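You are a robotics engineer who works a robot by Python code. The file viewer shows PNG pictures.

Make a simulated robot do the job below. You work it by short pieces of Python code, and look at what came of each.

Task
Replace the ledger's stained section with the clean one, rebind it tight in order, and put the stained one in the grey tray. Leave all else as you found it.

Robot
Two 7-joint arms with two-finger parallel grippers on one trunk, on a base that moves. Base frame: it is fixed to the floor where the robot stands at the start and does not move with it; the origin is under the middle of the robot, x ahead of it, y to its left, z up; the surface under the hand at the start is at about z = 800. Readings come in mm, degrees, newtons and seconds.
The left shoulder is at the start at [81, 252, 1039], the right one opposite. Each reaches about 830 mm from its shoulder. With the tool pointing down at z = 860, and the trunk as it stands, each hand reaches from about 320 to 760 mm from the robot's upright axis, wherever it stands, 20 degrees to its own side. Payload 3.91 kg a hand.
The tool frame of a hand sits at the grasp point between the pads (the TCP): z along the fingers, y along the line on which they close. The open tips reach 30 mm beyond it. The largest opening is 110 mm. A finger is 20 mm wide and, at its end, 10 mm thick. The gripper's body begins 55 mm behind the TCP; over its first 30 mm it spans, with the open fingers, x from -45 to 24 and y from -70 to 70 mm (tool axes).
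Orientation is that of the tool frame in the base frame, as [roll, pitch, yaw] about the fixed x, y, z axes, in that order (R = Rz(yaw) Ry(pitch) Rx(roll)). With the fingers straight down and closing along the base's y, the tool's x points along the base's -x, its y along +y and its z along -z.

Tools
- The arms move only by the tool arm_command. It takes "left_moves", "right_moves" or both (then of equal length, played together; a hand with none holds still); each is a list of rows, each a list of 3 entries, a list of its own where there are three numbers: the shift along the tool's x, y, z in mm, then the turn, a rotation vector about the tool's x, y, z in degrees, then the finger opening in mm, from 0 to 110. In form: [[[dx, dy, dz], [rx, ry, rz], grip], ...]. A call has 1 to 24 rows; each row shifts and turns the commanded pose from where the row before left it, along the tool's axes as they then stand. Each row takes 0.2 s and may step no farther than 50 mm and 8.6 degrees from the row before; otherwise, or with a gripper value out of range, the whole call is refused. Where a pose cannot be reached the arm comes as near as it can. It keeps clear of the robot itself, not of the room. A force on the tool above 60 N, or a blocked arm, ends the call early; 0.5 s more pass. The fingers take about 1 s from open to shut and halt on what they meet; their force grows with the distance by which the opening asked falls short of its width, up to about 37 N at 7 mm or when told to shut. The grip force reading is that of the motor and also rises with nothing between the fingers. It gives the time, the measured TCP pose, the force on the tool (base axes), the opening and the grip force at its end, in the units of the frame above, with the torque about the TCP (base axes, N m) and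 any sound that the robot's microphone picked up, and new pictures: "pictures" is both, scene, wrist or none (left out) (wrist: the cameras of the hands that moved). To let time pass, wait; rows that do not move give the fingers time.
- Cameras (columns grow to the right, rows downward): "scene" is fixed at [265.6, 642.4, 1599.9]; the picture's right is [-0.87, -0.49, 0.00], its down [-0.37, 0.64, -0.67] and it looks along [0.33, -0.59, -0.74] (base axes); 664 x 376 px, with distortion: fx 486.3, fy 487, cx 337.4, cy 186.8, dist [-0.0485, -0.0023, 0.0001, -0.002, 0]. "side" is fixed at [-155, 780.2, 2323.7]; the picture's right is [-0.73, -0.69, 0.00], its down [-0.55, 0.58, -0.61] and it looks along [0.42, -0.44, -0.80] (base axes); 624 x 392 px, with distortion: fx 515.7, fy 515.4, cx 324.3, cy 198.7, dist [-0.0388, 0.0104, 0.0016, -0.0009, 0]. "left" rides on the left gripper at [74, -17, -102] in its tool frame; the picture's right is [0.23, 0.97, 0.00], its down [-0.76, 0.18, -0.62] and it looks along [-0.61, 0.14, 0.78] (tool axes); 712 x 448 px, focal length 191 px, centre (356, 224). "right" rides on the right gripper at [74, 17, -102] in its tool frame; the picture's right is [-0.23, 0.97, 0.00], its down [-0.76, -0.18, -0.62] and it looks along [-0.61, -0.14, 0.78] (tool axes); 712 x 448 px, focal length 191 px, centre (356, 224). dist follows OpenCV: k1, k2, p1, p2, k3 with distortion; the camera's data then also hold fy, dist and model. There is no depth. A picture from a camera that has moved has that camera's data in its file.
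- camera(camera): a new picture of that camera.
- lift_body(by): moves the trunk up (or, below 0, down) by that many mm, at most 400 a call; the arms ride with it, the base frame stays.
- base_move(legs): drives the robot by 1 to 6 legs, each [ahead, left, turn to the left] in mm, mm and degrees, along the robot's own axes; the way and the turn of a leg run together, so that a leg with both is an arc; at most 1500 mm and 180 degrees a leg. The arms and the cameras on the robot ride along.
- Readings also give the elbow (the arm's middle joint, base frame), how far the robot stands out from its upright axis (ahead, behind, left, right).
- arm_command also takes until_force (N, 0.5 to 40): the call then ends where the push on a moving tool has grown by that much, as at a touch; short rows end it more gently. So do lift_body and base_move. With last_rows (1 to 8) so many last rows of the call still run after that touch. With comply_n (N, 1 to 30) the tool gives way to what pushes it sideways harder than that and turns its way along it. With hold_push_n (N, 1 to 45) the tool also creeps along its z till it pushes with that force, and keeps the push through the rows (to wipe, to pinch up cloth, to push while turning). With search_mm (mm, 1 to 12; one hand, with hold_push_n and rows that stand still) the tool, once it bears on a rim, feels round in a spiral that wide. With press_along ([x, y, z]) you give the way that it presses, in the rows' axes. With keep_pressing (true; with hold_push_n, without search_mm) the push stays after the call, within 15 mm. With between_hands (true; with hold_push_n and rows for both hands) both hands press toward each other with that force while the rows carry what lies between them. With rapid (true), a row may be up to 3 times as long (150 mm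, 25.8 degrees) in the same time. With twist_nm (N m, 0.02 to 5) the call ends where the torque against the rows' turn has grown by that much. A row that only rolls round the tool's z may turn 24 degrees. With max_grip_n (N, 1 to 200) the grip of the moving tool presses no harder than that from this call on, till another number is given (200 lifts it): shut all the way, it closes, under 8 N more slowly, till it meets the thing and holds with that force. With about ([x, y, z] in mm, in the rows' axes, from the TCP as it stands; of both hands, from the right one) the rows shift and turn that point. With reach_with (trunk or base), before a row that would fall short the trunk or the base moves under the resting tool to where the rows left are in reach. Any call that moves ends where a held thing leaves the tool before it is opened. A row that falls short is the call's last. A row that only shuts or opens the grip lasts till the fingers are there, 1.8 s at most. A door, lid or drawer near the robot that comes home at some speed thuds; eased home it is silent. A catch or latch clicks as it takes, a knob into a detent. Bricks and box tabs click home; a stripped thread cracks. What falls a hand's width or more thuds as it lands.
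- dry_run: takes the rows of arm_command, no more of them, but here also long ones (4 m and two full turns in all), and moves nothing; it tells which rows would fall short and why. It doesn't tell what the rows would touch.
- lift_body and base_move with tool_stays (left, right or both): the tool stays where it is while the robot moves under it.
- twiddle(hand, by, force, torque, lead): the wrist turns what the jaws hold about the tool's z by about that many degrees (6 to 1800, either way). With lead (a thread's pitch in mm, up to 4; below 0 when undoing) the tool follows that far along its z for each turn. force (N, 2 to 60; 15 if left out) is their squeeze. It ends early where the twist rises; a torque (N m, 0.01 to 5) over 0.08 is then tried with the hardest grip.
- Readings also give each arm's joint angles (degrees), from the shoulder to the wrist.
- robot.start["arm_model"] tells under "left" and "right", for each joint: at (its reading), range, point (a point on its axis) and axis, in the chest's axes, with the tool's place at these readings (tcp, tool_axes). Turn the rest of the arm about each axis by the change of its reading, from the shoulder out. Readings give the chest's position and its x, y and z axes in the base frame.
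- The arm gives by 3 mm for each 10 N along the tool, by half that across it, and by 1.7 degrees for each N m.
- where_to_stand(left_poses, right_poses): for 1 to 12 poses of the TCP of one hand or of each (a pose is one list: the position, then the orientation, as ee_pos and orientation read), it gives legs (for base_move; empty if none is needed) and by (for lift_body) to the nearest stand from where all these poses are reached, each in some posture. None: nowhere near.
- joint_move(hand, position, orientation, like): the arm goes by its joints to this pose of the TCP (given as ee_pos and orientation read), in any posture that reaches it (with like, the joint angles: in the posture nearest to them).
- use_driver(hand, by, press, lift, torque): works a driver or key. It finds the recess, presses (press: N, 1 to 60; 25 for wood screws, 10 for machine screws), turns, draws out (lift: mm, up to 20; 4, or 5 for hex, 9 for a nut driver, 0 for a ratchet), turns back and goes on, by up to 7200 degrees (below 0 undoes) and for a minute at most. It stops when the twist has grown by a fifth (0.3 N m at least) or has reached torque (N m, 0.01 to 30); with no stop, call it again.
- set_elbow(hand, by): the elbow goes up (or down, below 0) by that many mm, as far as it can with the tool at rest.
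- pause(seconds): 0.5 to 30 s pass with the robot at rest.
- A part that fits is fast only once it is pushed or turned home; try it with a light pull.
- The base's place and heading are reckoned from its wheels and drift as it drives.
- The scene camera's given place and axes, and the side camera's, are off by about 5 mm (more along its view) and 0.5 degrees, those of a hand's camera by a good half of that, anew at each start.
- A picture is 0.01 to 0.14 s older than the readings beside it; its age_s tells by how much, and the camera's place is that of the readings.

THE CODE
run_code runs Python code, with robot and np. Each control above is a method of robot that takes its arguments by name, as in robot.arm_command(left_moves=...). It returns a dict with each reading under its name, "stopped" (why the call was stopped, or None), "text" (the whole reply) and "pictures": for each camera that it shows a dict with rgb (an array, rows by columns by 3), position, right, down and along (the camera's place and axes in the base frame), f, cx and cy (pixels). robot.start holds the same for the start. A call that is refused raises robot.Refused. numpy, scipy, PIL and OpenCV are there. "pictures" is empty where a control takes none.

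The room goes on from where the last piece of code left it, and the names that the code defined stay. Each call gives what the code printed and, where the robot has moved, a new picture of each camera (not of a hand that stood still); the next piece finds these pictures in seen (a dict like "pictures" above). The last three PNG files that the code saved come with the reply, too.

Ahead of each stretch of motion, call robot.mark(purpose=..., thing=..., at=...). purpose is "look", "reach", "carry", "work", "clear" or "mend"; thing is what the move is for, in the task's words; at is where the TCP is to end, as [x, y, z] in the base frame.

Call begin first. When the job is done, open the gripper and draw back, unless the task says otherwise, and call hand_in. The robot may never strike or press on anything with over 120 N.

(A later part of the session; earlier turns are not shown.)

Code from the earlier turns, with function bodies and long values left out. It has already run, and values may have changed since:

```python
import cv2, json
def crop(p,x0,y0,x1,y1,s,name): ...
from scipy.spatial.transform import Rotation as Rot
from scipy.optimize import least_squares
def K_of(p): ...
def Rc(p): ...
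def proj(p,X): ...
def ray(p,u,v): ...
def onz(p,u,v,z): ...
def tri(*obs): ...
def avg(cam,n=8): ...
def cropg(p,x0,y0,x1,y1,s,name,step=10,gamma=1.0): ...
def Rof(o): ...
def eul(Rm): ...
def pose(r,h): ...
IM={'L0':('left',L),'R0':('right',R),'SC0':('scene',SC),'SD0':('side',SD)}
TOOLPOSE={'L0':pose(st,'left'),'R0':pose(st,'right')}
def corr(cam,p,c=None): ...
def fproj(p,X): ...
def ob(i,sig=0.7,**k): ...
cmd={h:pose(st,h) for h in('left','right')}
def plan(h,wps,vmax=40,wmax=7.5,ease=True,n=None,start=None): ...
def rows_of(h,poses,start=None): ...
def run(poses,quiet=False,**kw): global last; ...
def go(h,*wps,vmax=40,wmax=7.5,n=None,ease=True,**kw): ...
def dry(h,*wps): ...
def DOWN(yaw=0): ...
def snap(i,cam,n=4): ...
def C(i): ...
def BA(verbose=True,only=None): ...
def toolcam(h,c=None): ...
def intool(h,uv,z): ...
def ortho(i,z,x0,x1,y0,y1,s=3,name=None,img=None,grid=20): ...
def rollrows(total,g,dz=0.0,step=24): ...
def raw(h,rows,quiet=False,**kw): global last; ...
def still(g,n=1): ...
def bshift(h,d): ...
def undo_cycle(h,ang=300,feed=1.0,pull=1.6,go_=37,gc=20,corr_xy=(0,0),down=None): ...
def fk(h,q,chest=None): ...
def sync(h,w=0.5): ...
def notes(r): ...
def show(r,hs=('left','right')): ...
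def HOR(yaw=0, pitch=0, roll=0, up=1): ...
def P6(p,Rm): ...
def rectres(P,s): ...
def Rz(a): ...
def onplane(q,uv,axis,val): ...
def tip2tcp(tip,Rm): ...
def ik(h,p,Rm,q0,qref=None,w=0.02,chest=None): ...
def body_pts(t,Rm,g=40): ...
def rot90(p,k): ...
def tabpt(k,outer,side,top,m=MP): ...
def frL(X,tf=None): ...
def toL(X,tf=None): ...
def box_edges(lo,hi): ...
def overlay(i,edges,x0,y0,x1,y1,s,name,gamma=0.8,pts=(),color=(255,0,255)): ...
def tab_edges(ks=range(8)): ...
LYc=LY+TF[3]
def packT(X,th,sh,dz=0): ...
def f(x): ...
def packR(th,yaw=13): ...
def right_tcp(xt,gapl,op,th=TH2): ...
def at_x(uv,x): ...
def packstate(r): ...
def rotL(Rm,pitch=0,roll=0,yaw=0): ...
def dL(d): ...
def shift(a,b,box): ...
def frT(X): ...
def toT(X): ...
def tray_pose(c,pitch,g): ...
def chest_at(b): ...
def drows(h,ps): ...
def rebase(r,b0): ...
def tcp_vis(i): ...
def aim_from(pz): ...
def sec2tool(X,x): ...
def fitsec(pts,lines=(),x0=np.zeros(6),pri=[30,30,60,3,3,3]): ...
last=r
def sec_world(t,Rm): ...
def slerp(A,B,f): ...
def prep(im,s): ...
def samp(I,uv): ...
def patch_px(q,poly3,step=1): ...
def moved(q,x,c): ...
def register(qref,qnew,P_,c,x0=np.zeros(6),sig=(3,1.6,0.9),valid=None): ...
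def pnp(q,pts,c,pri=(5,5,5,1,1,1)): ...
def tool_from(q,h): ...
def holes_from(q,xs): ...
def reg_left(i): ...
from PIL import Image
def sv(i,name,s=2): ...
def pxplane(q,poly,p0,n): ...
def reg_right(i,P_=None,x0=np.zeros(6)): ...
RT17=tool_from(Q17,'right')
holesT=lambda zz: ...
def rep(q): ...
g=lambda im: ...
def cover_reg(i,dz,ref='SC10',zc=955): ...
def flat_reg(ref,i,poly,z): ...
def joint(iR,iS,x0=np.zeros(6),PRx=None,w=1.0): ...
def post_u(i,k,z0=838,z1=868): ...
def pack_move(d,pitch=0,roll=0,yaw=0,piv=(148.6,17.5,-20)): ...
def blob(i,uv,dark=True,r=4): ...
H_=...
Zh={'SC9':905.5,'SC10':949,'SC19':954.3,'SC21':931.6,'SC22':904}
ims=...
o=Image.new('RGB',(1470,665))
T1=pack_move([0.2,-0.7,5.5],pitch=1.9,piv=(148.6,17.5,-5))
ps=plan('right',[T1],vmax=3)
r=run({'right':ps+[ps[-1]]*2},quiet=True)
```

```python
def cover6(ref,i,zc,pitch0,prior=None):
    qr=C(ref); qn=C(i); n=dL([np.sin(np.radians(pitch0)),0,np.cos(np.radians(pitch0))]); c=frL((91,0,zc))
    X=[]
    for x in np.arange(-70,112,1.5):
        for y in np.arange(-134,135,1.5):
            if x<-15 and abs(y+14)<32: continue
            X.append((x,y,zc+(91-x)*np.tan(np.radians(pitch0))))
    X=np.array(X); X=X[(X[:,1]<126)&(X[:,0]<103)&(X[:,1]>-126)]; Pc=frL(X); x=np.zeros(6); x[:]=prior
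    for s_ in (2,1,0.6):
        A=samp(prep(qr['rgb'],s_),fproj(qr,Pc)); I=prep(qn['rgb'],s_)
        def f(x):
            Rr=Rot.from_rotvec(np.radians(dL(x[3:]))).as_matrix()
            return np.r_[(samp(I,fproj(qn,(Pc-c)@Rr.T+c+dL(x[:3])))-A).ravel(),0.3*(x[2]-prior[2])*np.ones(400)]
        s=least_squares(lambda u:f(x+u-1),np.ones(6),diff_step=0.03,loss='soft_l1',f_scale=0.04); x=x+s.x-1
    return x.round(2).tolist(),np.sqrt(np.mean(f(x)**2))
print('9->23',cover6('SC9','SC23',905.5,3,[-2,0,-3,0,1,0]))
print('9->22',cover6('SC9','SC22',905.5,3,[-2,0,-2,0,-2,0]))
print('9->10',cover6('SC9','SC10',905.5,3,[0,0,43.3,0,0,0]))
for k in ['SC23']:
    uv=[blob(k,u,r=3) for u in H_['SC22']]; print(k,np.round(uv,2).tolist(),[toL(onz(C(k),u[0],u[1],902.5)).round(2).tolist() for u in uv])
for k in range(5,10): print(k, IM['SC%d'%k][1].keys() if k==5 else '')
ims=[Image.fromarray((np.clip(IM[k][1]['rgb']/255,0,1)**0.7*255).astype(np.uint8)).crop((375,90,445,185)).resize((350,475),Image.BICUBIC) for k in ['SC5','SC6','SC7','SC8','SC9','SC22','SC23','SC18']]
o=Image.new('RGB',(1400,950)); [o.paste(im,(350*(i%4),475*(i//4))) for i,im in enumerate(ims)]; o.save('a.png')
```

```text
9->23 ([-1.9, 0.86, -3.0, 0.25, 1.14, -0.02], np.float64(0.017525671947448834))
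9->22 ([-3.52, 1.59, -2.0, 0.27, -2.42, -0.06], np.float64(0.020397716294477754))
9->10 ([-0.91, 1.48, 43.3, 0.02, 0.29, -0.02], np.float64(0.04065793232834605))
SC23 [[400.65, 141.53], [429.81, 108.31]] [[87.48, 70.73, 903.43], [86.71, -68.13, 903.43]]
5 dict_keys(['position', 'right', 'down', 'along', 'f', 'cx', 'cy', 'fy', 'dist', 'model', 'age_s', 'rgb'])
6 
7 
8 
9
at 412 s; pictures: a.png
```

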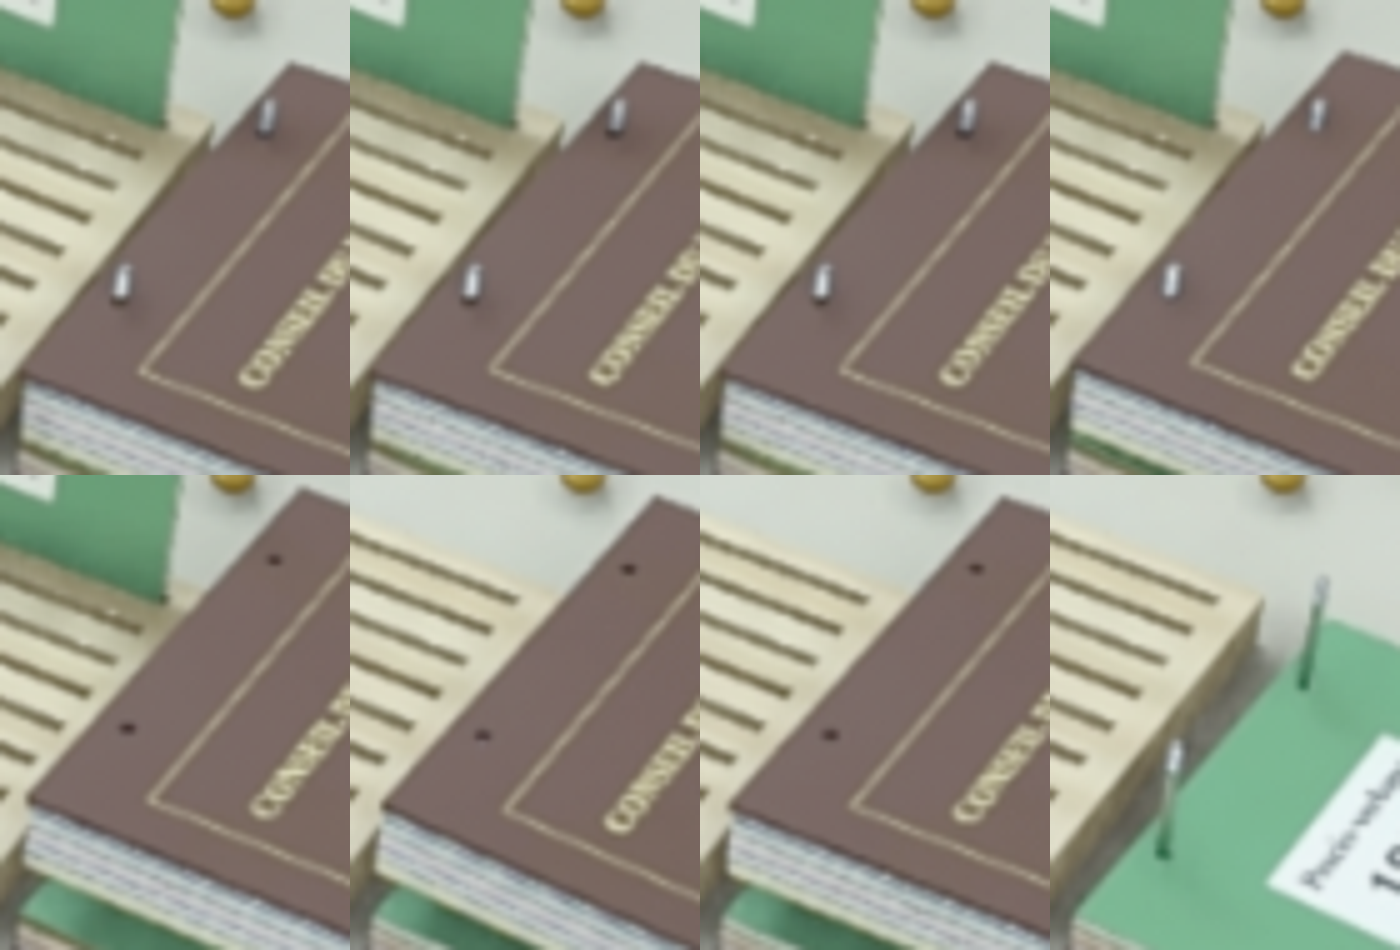

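```python
def hz(k):
    t,Rm=TOOLPOSE[k]; v=(frL((91,0,904+45))-RT17[0])@RT17[1]; X=t+Rm@v; Rp=Rz(-LYc)@Rm@HOR(13,0,up=-1).T
    return toL(X).round(2),Rot.from_matrix(Rp).as_euler('ZYX',degrees=True).round(2)
for k in ['R12','R13','R14','R15','R16','R17','R21','R22','R23','R24','R25']: print(k,*hz(k))
z9=hz('R16')[0][2]
for s,k in [('SC8','R15'),('SC7','R14'),('SC6','R14'),('SC5','R14'),('SC23','R25'),('SC22','R24')]:
    dz=hz(k)[0][2]-z9; print(s,round(dz,1),cover6('SC9',s,905.5,3,[0,0,dz,0,hz(k)[1][1]-3,0]),
      'ledger',flat_reg('SC10',s,[(374,184),(379,184),(390,194),(386,197),(374,191)],805)[0])
print('SC9 ledger',flat_reg('SC10','SC9',[(374,184),(379,184),(390,194),(386,197),(374,191)],805)[0])
a=[(np.clip(IM[k][1]['rgb']/255,0,1)**0.6*255).astype(np.uint8)[10:70,350:410] for k in ['R15','R16','R17','R23','R24','R25']]
Image.fromarray(np.vstack([np.hstack(a[:3]),np.hstack(a[3:])])).resize((1440,960),Image.BICUBIC).save('a.png')
```

```text
R12 [ 41.1  -9.6 886.1] [0.2 5.9 0.2]
R13 [ 94.1   1.6 881.3] [0.2 5.9 0.2]
R14 [ 94.    0.6 876.2] [0.1 5.8 0.1]
R15 [ 92.3   1.6 883. ] [-0.1  4.4 -0.4]
R16 [ 93.4   0.6 907. ] [ 0.   3.  -0.1]
R17 [ 91.9   0.9 950.2] [-0.1  3.  -0.2]
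R21 [ 92.3   7.  955.2] [ 0.1  3.  -0.1]
R22 [ 91.9   4.4 945.9] [ 0.1  3.4 -0.3]
R23 [ 92.5   5.1 932.7] [ 0.2  3.4 -0.2]
R24 [ 90.4   4.7 905. ] [0.3 0.7 0.2]
R25 [ 92.6   5.  903. ] [ 0.3  4.1 -0. ]
SC8 -24.0 ([0.84, -1.47, -24.0, -0.33, 1.36, -0.12], np.float64(0.043085300349596276)) ledger [0.39, 0.27]
SC7 -30.8 ([1.29, -2.22, -30.74, 0.02, 2.58, -0.08], np.float64(0.04004700925614845)) ledger [-0.23, 0.4]
SC6 -30.8 ([1.43, -1.9, -30.74, 0.0, 3.22, -0.03], np.float64(0.044520389962342935)) ledger [-0.29, 0.46]
SC5 -30.8 ([1.34, -1.77, -30.75, 0.02, 1.9, -0.05], np.float64(0.04084543358477908)) ledger [-0.24, 0.42]
SC23 -4.0 ([-1.56, -0.29, -3.95, 0.18, 1.09, -0.03], np.float64(0.017475707945747862)) ledger [-1.82, 0.49]
SC22 -2.0 ([-3.54, 1.64, -1.96, 0.27, -2.42, -0.06], np.float64(0.02040276309413617)) ledger [-1.76, 0.47]
SC9 ledger [0.09, 0.06]
at 412 s; pictures: a.png
```

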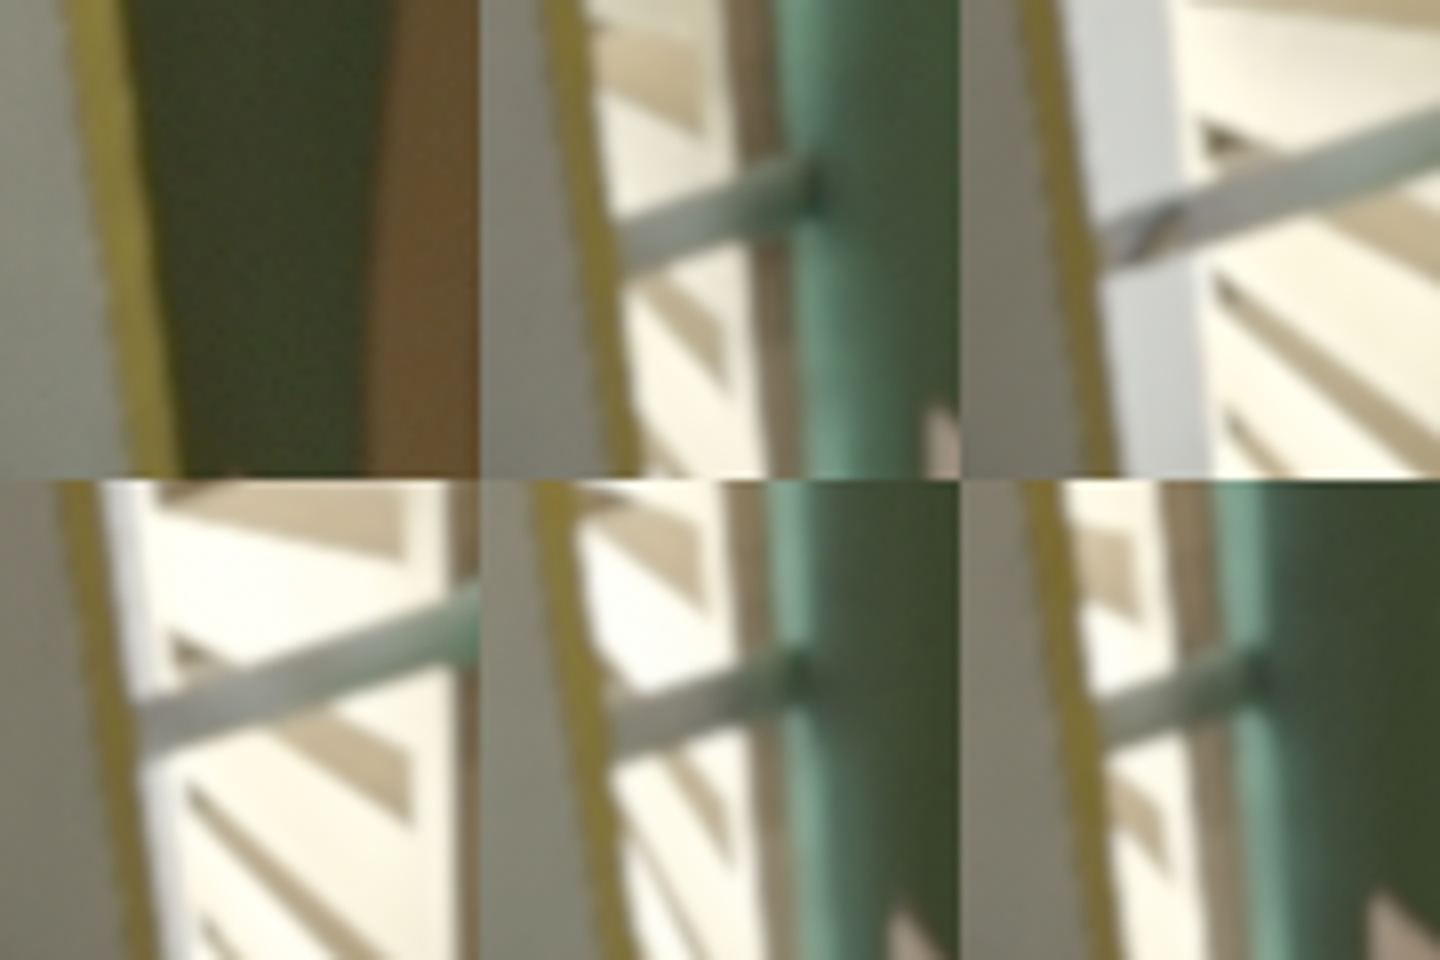

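```python
T1=pack_move([0.2,-1.6,1.0],roll=0.25,piv=(148.6,17.5,-10))
ps=plan('right',[T1],vmax=1.2); r=run({'right':ps+[ps[-1]]*2},quiet=True); print(r['stopped']); packstate(r)
snap('R26','right'); snap('SC24','scene'); print(hz('R26'))
print(cover6('SC9','SC24',905.5,3,[0,0,hz('R26')[0][2]-z9,0,1,0]))
print('back corner',flat_reg('SC10','SC24',[(374,184),(379,184),(390,194),(386,197),(374,191)],805))
def crops(keys,name='a.png'):
    ims=[Image.fromarray((np.clip(IM[k][1]['rgb']/255,0,1)**0.7*255).astype(np.uint8)).crop((375,90,445,185)).resize((490,665),Image.BICUBIC) for k in keys]
    o=Image.new('RGB',(490*len(ims),665)); [o.paste(im,(490*i,0)) for i,im in enumerate(ims)]; o.save(name)
crops(['SC23','SC24'])
```

```text
None
tcp [-56.9 -12.9 890.7] yaw,pitch,roll [0.44, 4.22, 0.05] F [ -0.5   2.9 -11.2] T [0.01, 0.58, -0.04] open 45.3 37.8
(array([ 91.9,   5.7, 902.4]), array([0.4, 4.2, 0.1]))
([-1.24, -0.99, -4.54, 0.14, 1.36, 0.0], np.float64(0.01713210907569283))
back corner ([-2.02, 0.4], np.float32(0.039179645))
at 417 s; pictures: scene, side, a.png
```

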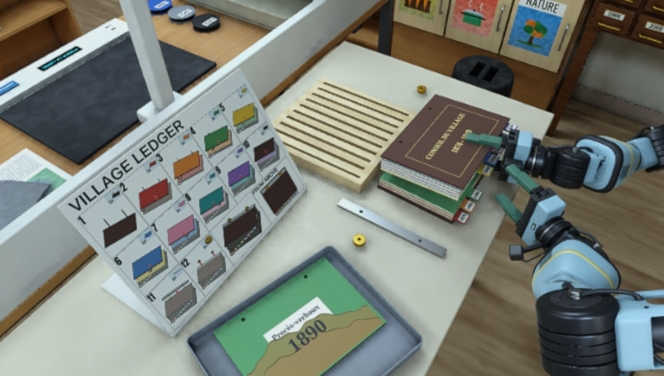

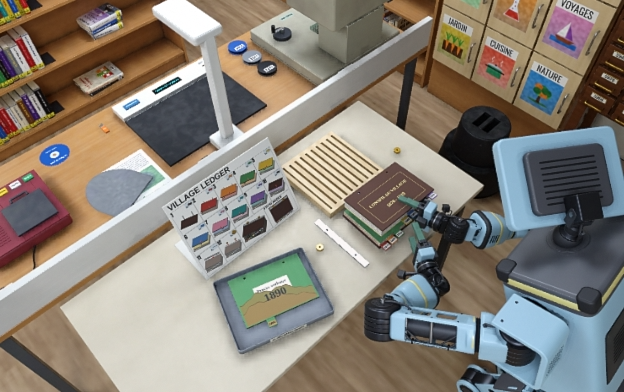

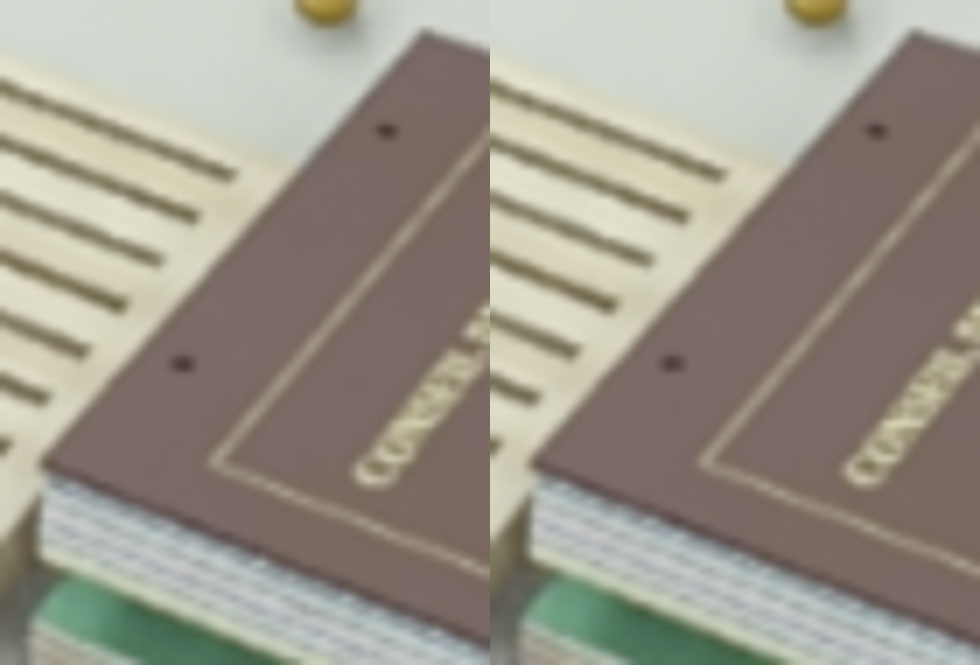

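```python
print(last['left_wrist_force'],last['left_torque'],last['right_wrist_force'],last['right_torque'])
def big(keys,box,s,name,gam=0.8,cols=None):
    ims=[Image.fromarray((np.clip(IM[k][1]['rgb']/255,0,1)**gam*255).astype(np.uint8)).crop(box) for k in keys]
    ims=[im.resize((im.width*s,im.height*s),Image.BICUBIC) for im in ims]; w,h=ims[0].size; cols=cols or len(ims); rows=-(-len(ims)//cols)
    o=Image.new('RGB',(w*cols,h*rows)); [o.paste(im,(w*(i%cols),h*(i//cols))) for i,im in enumerate(ims)]; o.save(name)
big(['L20','L21','L22','L23','L40','L41'],(250,0,600,230),2,'a.png',cols=2)
big(['L40','L41'],(420,0,590,70),8,'b.png',cols=1)
```

```text
[1.0, -0.3, 0.1] [0.01, -0.02, 0.0] [-0.9, 3.0, -12.0] [0.05, 0.58, -0.04]
at 417 s; pictures: a.png, b.png
```

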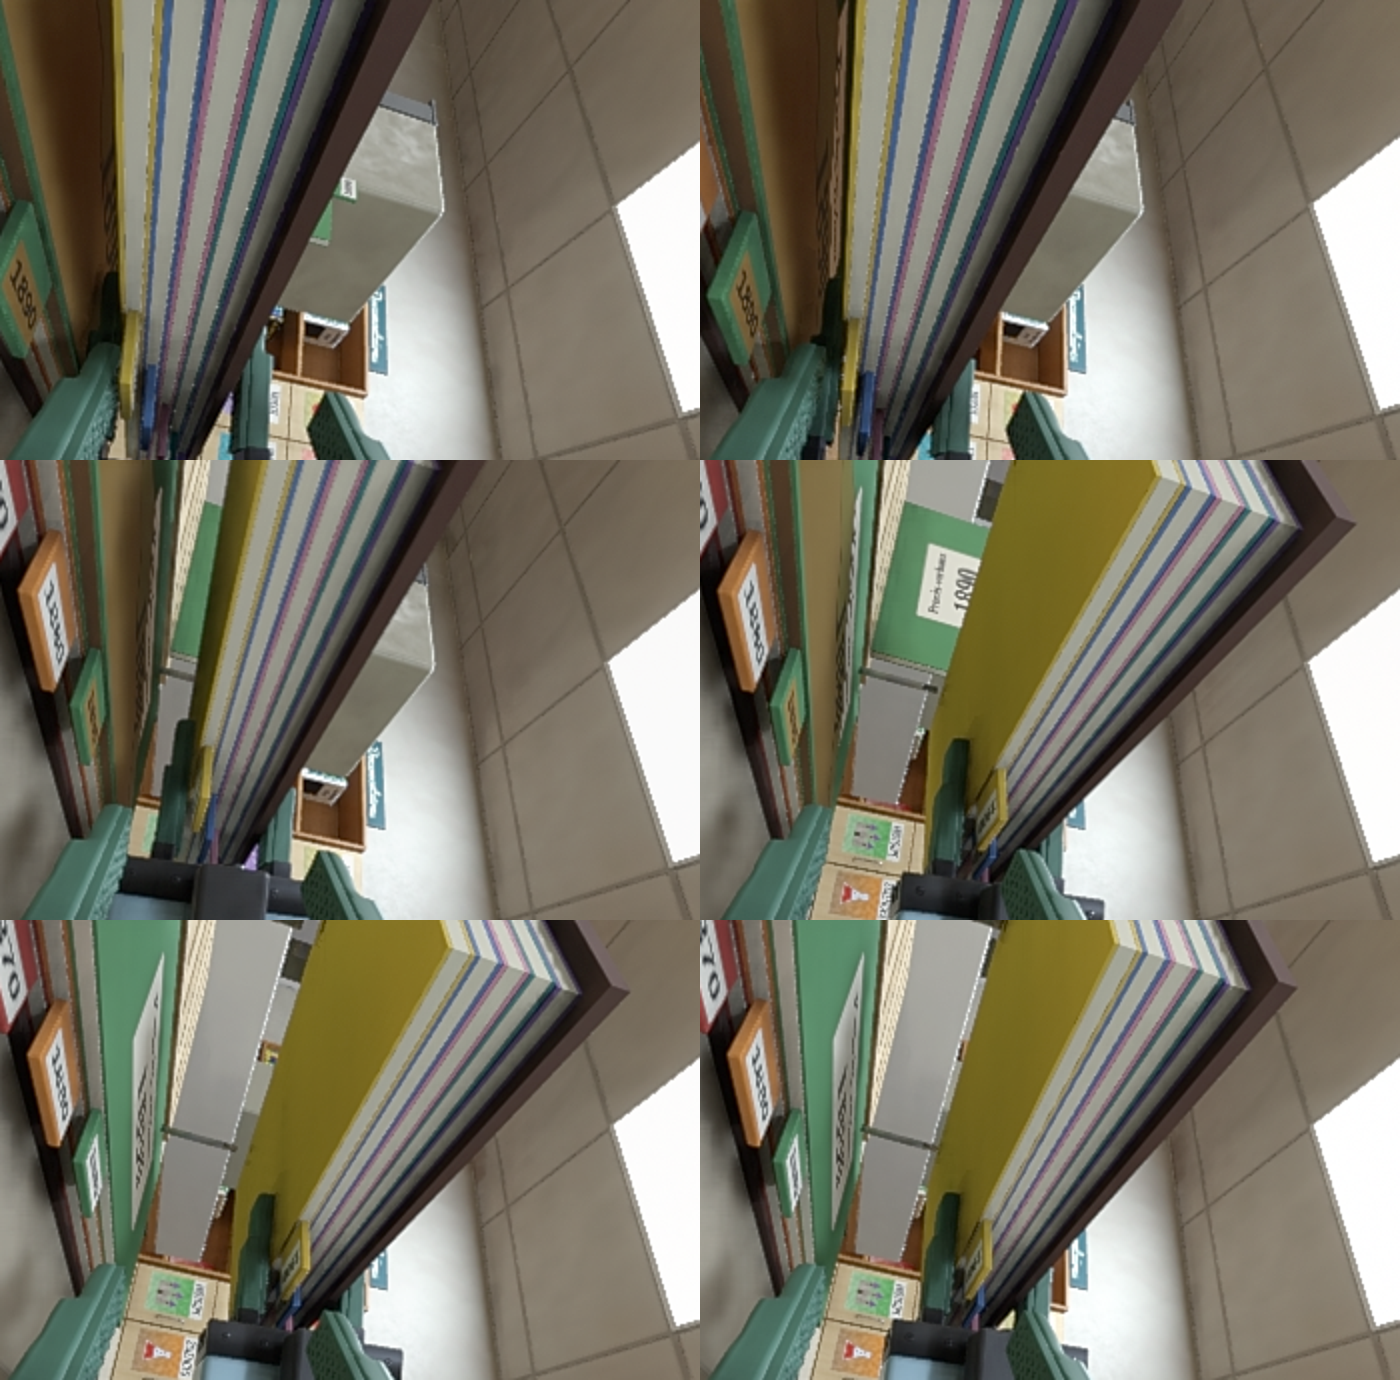

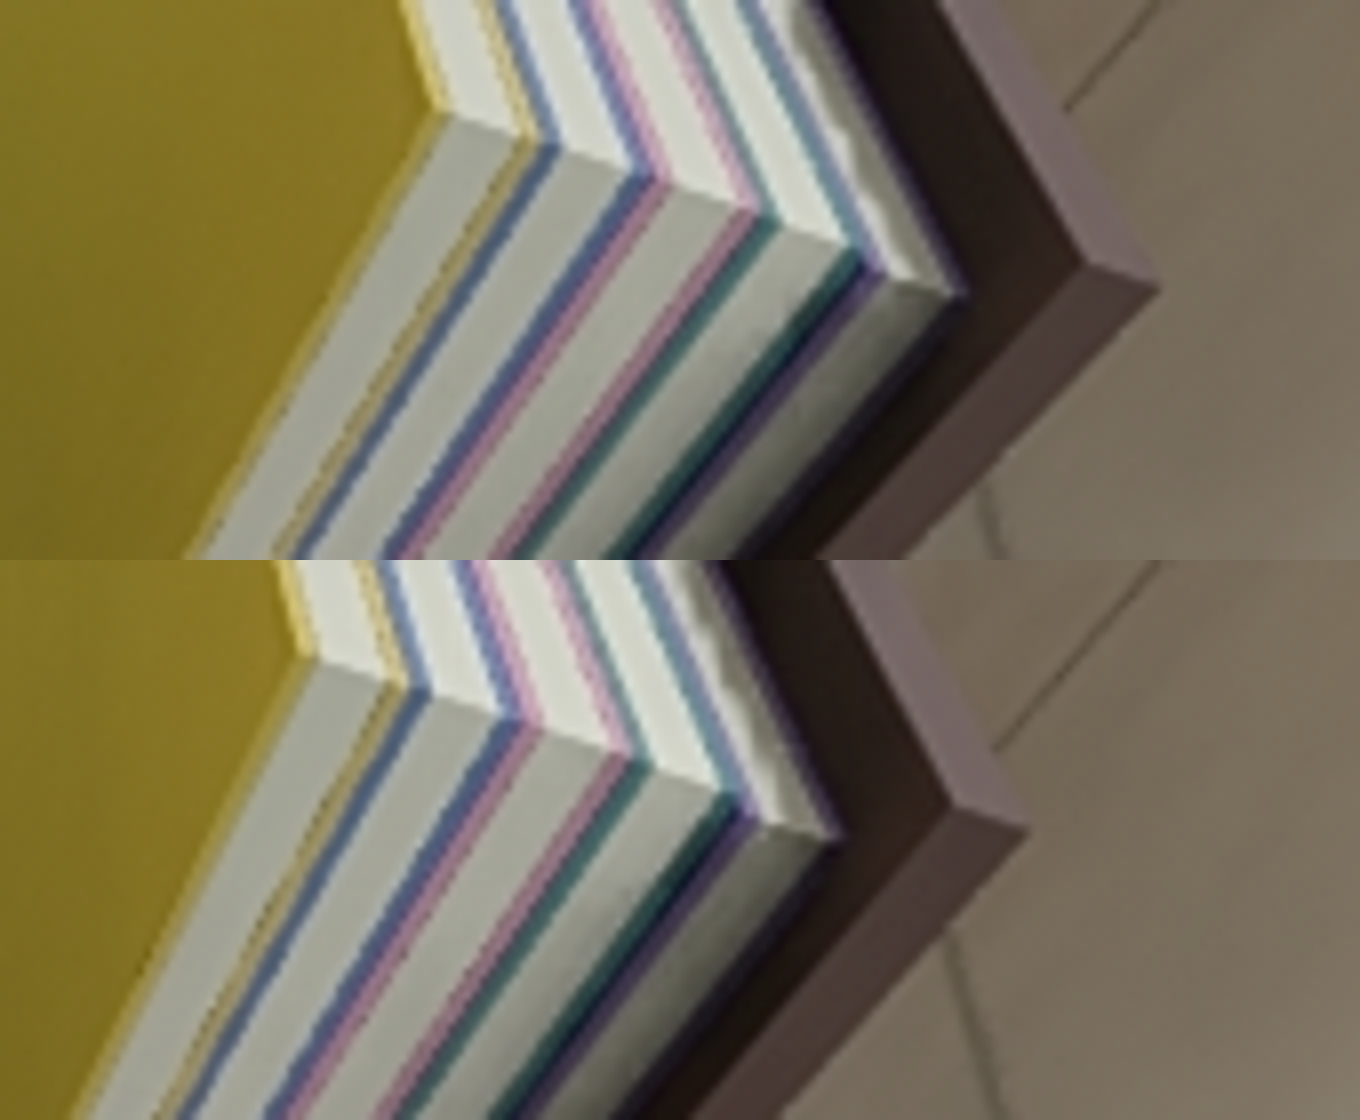

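```python
big(['L23'],(460,0,590,50),11,'a.png',gam=0.7)
big(['L40'],(450,0,580,50),11,'b.png',gam=0.7)
snap('L43','left')
big(['L22','L42','L43'],(330,0,500,130),3,'c.png',gam=0.7)
```

```text
at 420 s; pictures: a.png, b.png, c.png
```

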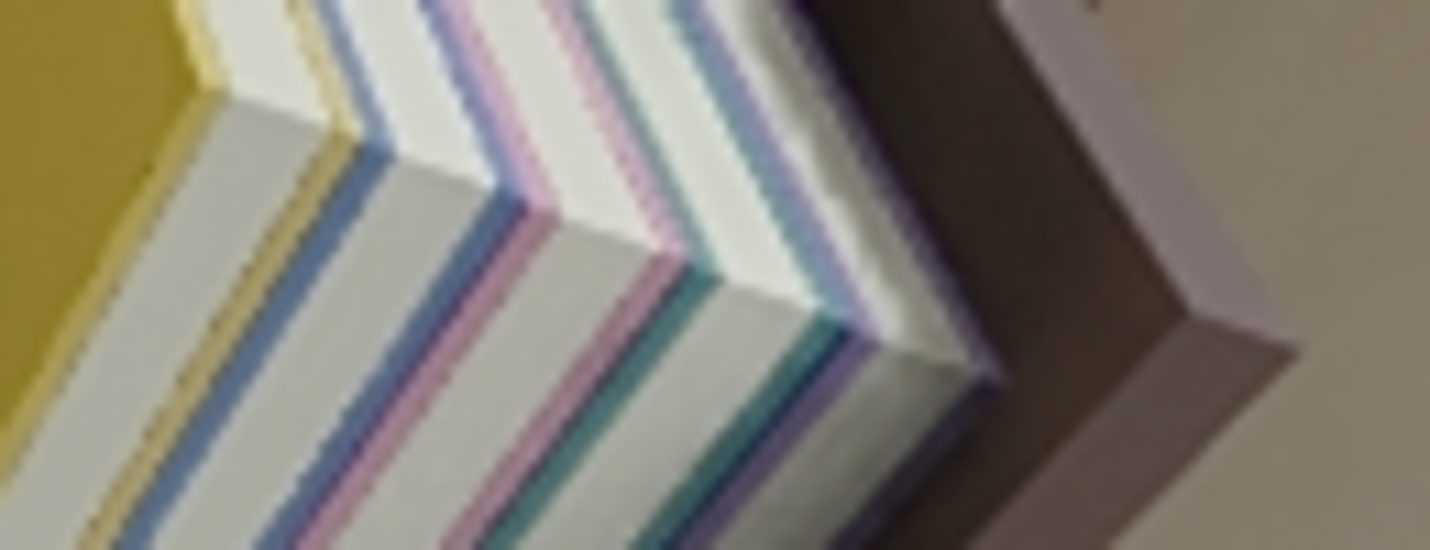

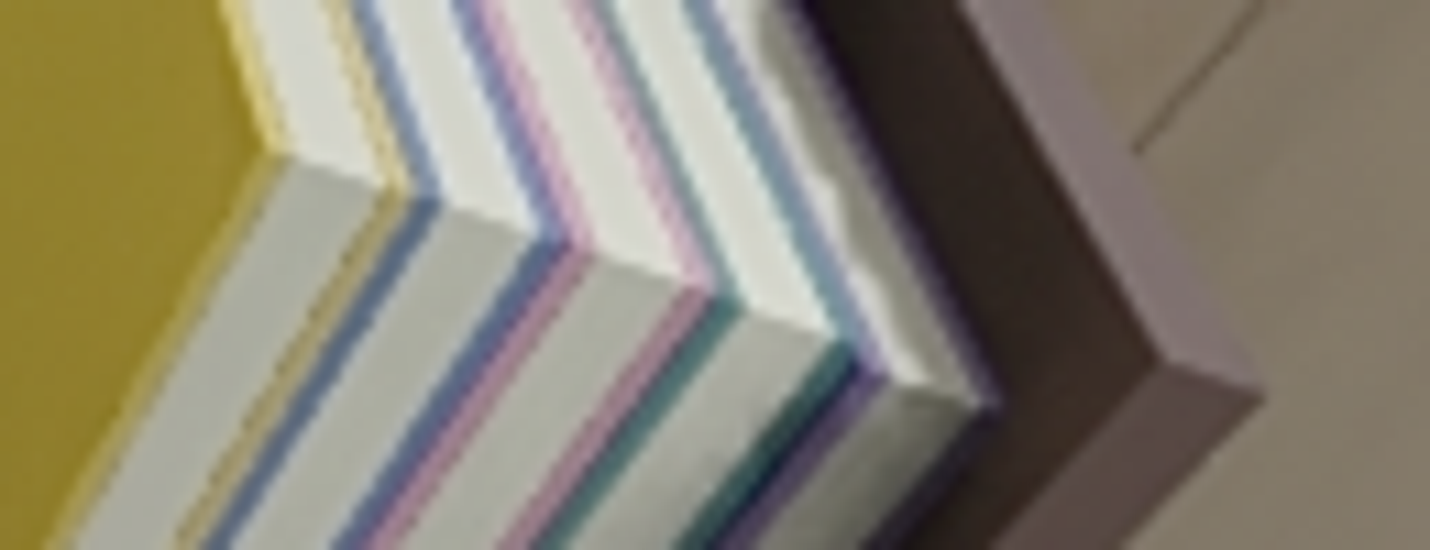

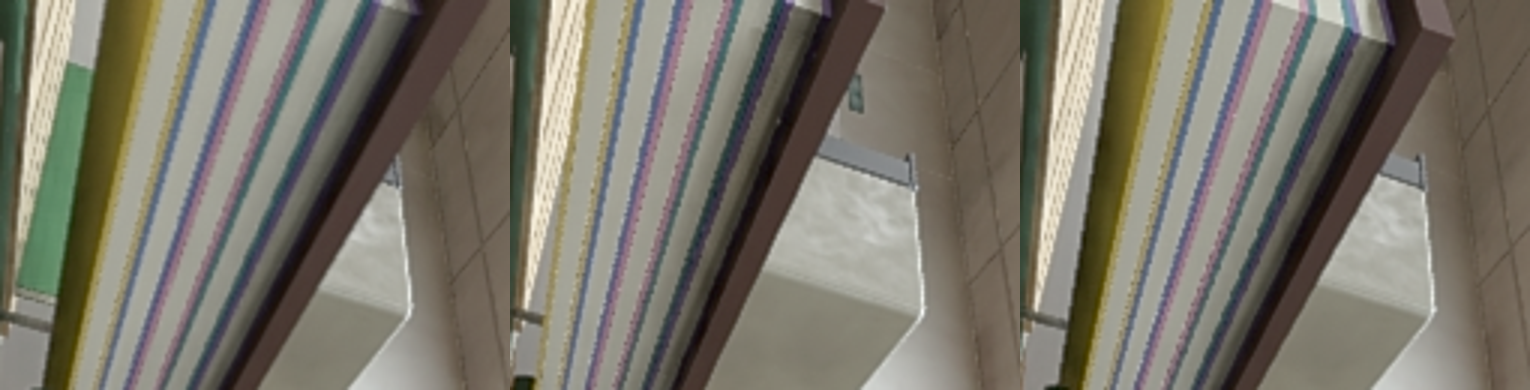

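```python
pts={'L23':(460,'R17',[(228,93),(335,127),(390,155),(497,190),(560,218),(660,252),(722,280),(820,312),(880,342),(972,368),(1190,313),(1300,352)]),
     'L40':(450,'R21',[(290,157),(385,187),(440,203),(535,235),(595,255),(690,285),(742,310),(835,338),(892,378),(970,402),(1165,362),(1267,395)])}
zs=[z for k in range(5) for z in (k*7.77+1.2,k*7.77+6.57)]+[38.85,44.85]
for k,(x0,rk,pp) in pts.items():
    q=C(k); t,Rm=TOOLPOSE[rk]; Rp=Rm@HOR(13,0,up=-1).T
    uv=np.array(pp)/11+[x0-0.5,-0.5]; K,dd=K_of(q); nn=cv2.undistortPoints(uv.reshape(-1,1,2),K,dd).reshape(-1,2); d=np.c_[nn,np.ones(len(nn))]@Rc(q)@Rp; o=(q['position']-t)@Rp
    X=o+d*((np.array(zs)-22.4-o[2])/d[:,2])[:,None]
    print(k,'cam',o); print(' x',(X[:,0]).round(2).tolist()); print(' y',X[:,1].round(2).tolist())
```

```text
L23 cam [-142.6  174.5  -77.5]
 x [-16.46, -15.69, -16.64, -16.26, -17.82, -17.16, -18.64, -18.01, -19.46, -18.43, -25.38, -24.84]
 y [140.11, 139.96, 139.98, 139.91, 140.17, 139.98, 140.21, 140.06, 140.21, 140.06, 145.13, 144.98]
L40 cam [-153.6  179.7  -79.5]
 x [-15.79, -14.69, -15.59, -14.93, -16.46, -15.93, -17.08, -16.51, -18.82, -17.26, -25.06, -24.33]
 y [139.9, 139.65, 139.99, 139.81, 140.27, 140.18, 140.3, 140.25, 140.32, 139.93, 145.13, 145.01]
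at 420 s; pictures: none, as the robot has not moved
```

```python
T1=pack_move([0.5,1.1,0.0],pitch=1.8,piv=(148.6,17.5,-14))
print(T1[0]-cmd['right'][0],eul(T1[1]))
ps=plan('right',[T1],vmax=2); r=run({'right':ps+[ps[-1]]*2},quiet=True); print(r['stopped']); packstate(r)
snap('R27','right'); snap('SC25','scene'); print(hz('R27'))
print(cover6('SC9','SC25',905.5,3,[0,0,hz('R27')[0][2]-z9,0,3,0]))
print('back corner',flat_reg('SC10','SC25',[(374,184),(379,184),(390,194),(386,197),(374,191)],805))
crops(['SC24','SC25'])
```

```text
[1.1 1.  4.7] [-94.7   1.7 -81.1]
None
tcp [-55.1 -14.7 893.4] yaw,pitch,roll [0.28, 5.48, 0.17] F [ -0.2   3.  -15.3] T [-0.11, 0.28, 0.02] open 45.3 37.1
(array([ 93.9,   3.4, 901.9]), array([0.3, 5.5, 0.2]))
([-0.11, -1.96, -5.07, 0.17, 2.98, 0.0], np.float64(0.015860020563002418))
back corner ([-1.93, -0.07], np.float32(0.029597431))
at 425 s; pictures: scene, right, side, a.png
```

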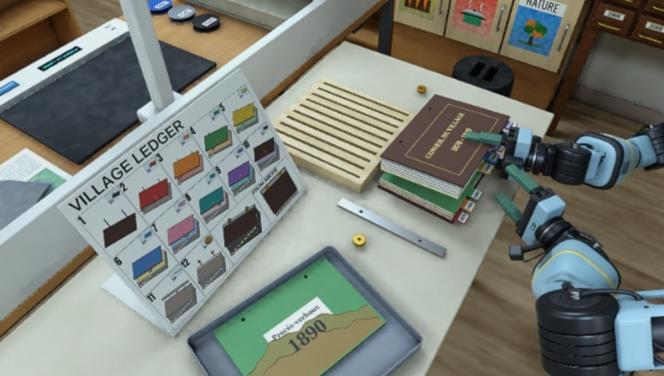

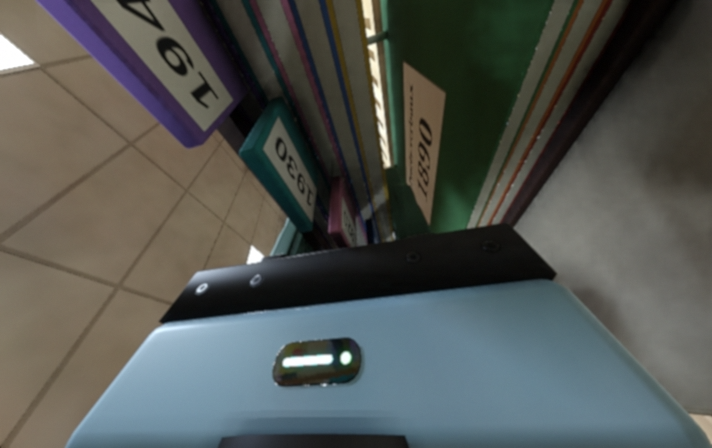

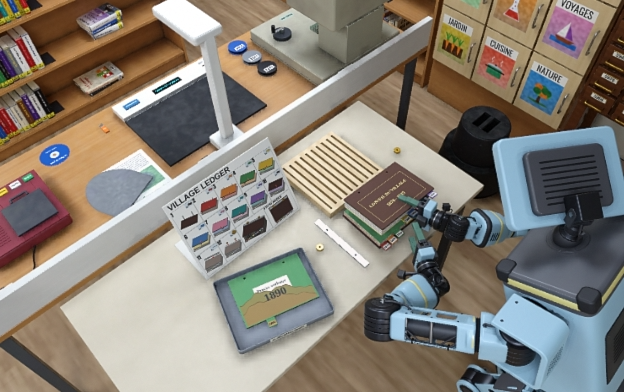

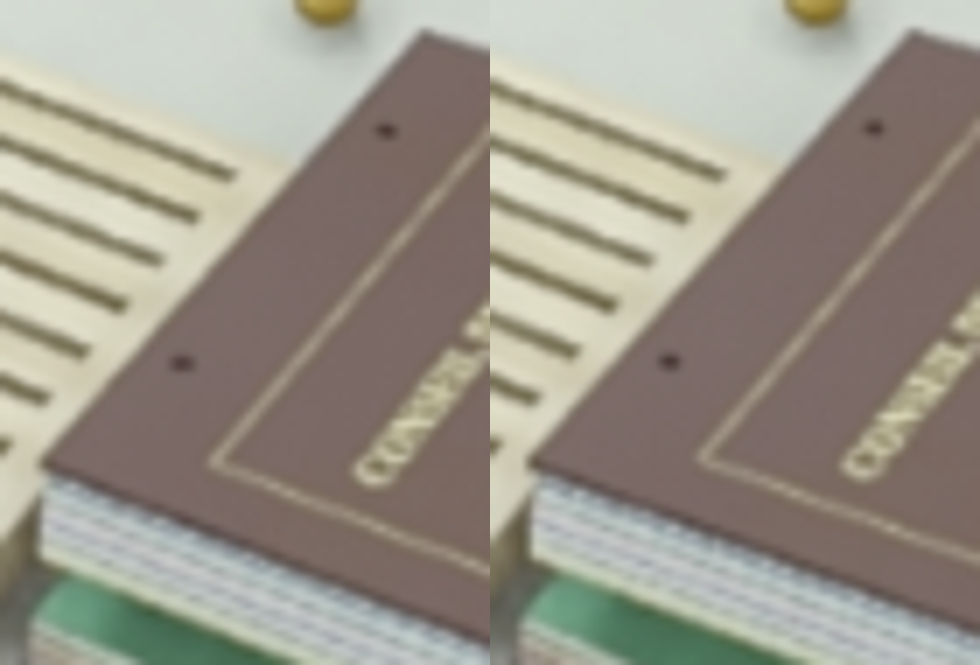

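```python
T1=pack_move([0,0.8,-5.5])
ps=plan('right',[T1],vmax=2); r=run({'right':ps+[ps[-1]]*2},quiet=True); print(r['stopped']); packstate(r)
snap('R28','right'); snap('SC26','scene'); print(hz('R28'))
print(cover6('SC9','SC26',905.5,3,[0,0,hz('R28')[0][2]-z9,0,3,0]))
print('back corner',flat_reg('SC10','SC26',[(374,184),(379,184),(390,194),(386,197),(374,191)],805))
crops(['SC25','SC26'])
```

```text
None
tcp [-55.3 -14.9 890.8] yaw,pitch,roll [0.37, 5.85, -0.01] F [ -1.8  -0.3 -11.7] T [-0.25, 0.48, 0.0] open 45.3 37.4
(array([ 93.8,   3.5, 898.3]), array([ 0.4,  5.8, -0. ]))
([-0.04, -1.51, -8.69, -0.1, 2.91, -0.03], np.float64(0.02073028479876459))
back corner ([-1.68, -0.21], np.float32(0.03102379))
at 431 s; pictures: scene, right, side, a.png
```

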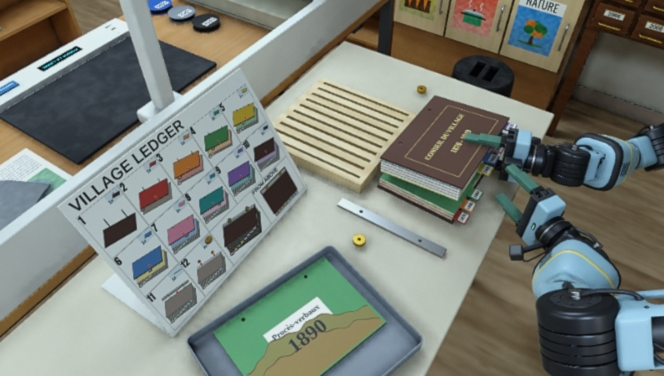

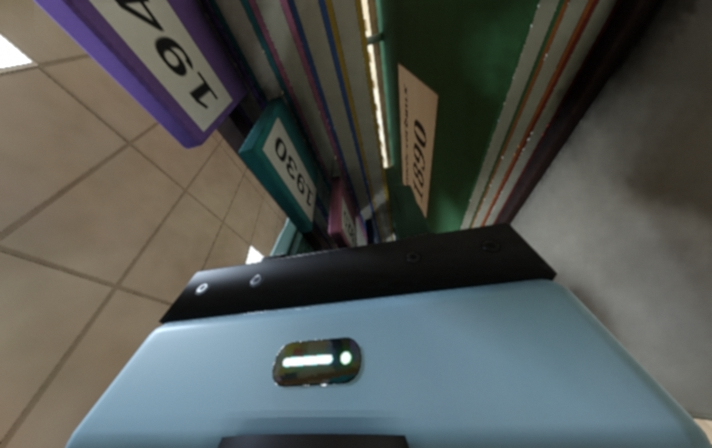

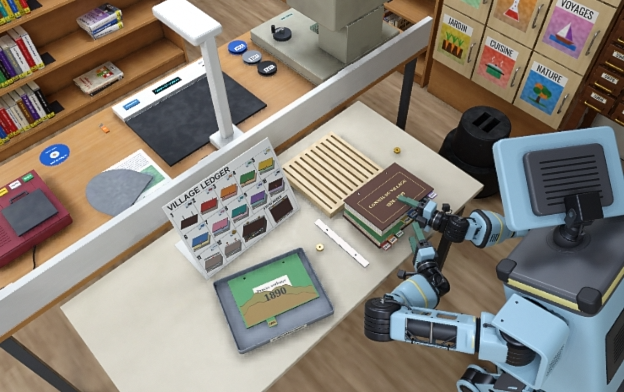

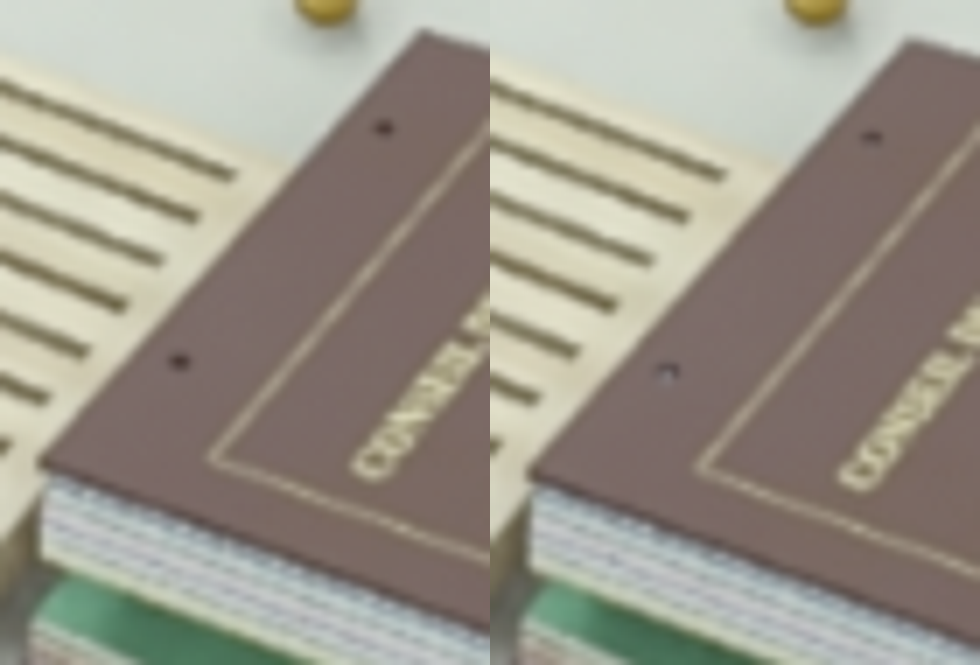

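```python
robot.mark(purpose='carry',thing='upper sections and front cover down the posts',at=[365,-171,868])
T1=pack_move([-0.4,0,-22],pitch=0.2)
ps=plan('right',[T1],vmax=3.5); r=run({'right':ps+[ps[-1]]*2},quiet=True); print(r['stopped']); packstate(r)
snap('R29','right'); snap('SC27','scene'); snap('L44','left'); print(hz('R29'),cmd['right'][0],eul(cmd['right'][1]))
print(cover6('SC7','SC27',875,5.8,[-2,0,0,0,0,0]))
print('back corner',flat_reg('SC10','SC27',[(374,184),(379,184),(390,194),(386,197),(374,191)],805))
big(['SC7','SC27'],(365,95,545,245),4,'a.png'); sv('L44','b.png')
```

```text
None
tcp [-55.  -13.8 870.1] yaw,pitch,roll [0.25, 5.51, -0.14] F [ -0.1  -2.1 -10.6] T [-0.21, 0.22, 0.0] open 45.3 36.6
(array([ 94.1,   4.4, 878.4]), array([ 0.2,  5.5, -0.1])) [ 364.8 -173.9  869.9] [-94.9   1.7 -81.1]
([-0.78, -0.27, 0.0, -0.16, -0.05, -0.0], np.float64(0.015405782035881764))
back corner ([-1.36, 0.23], np.float32(0.043237418))
at 436 s; pictures: scene, right, side, a.png, b.png
```

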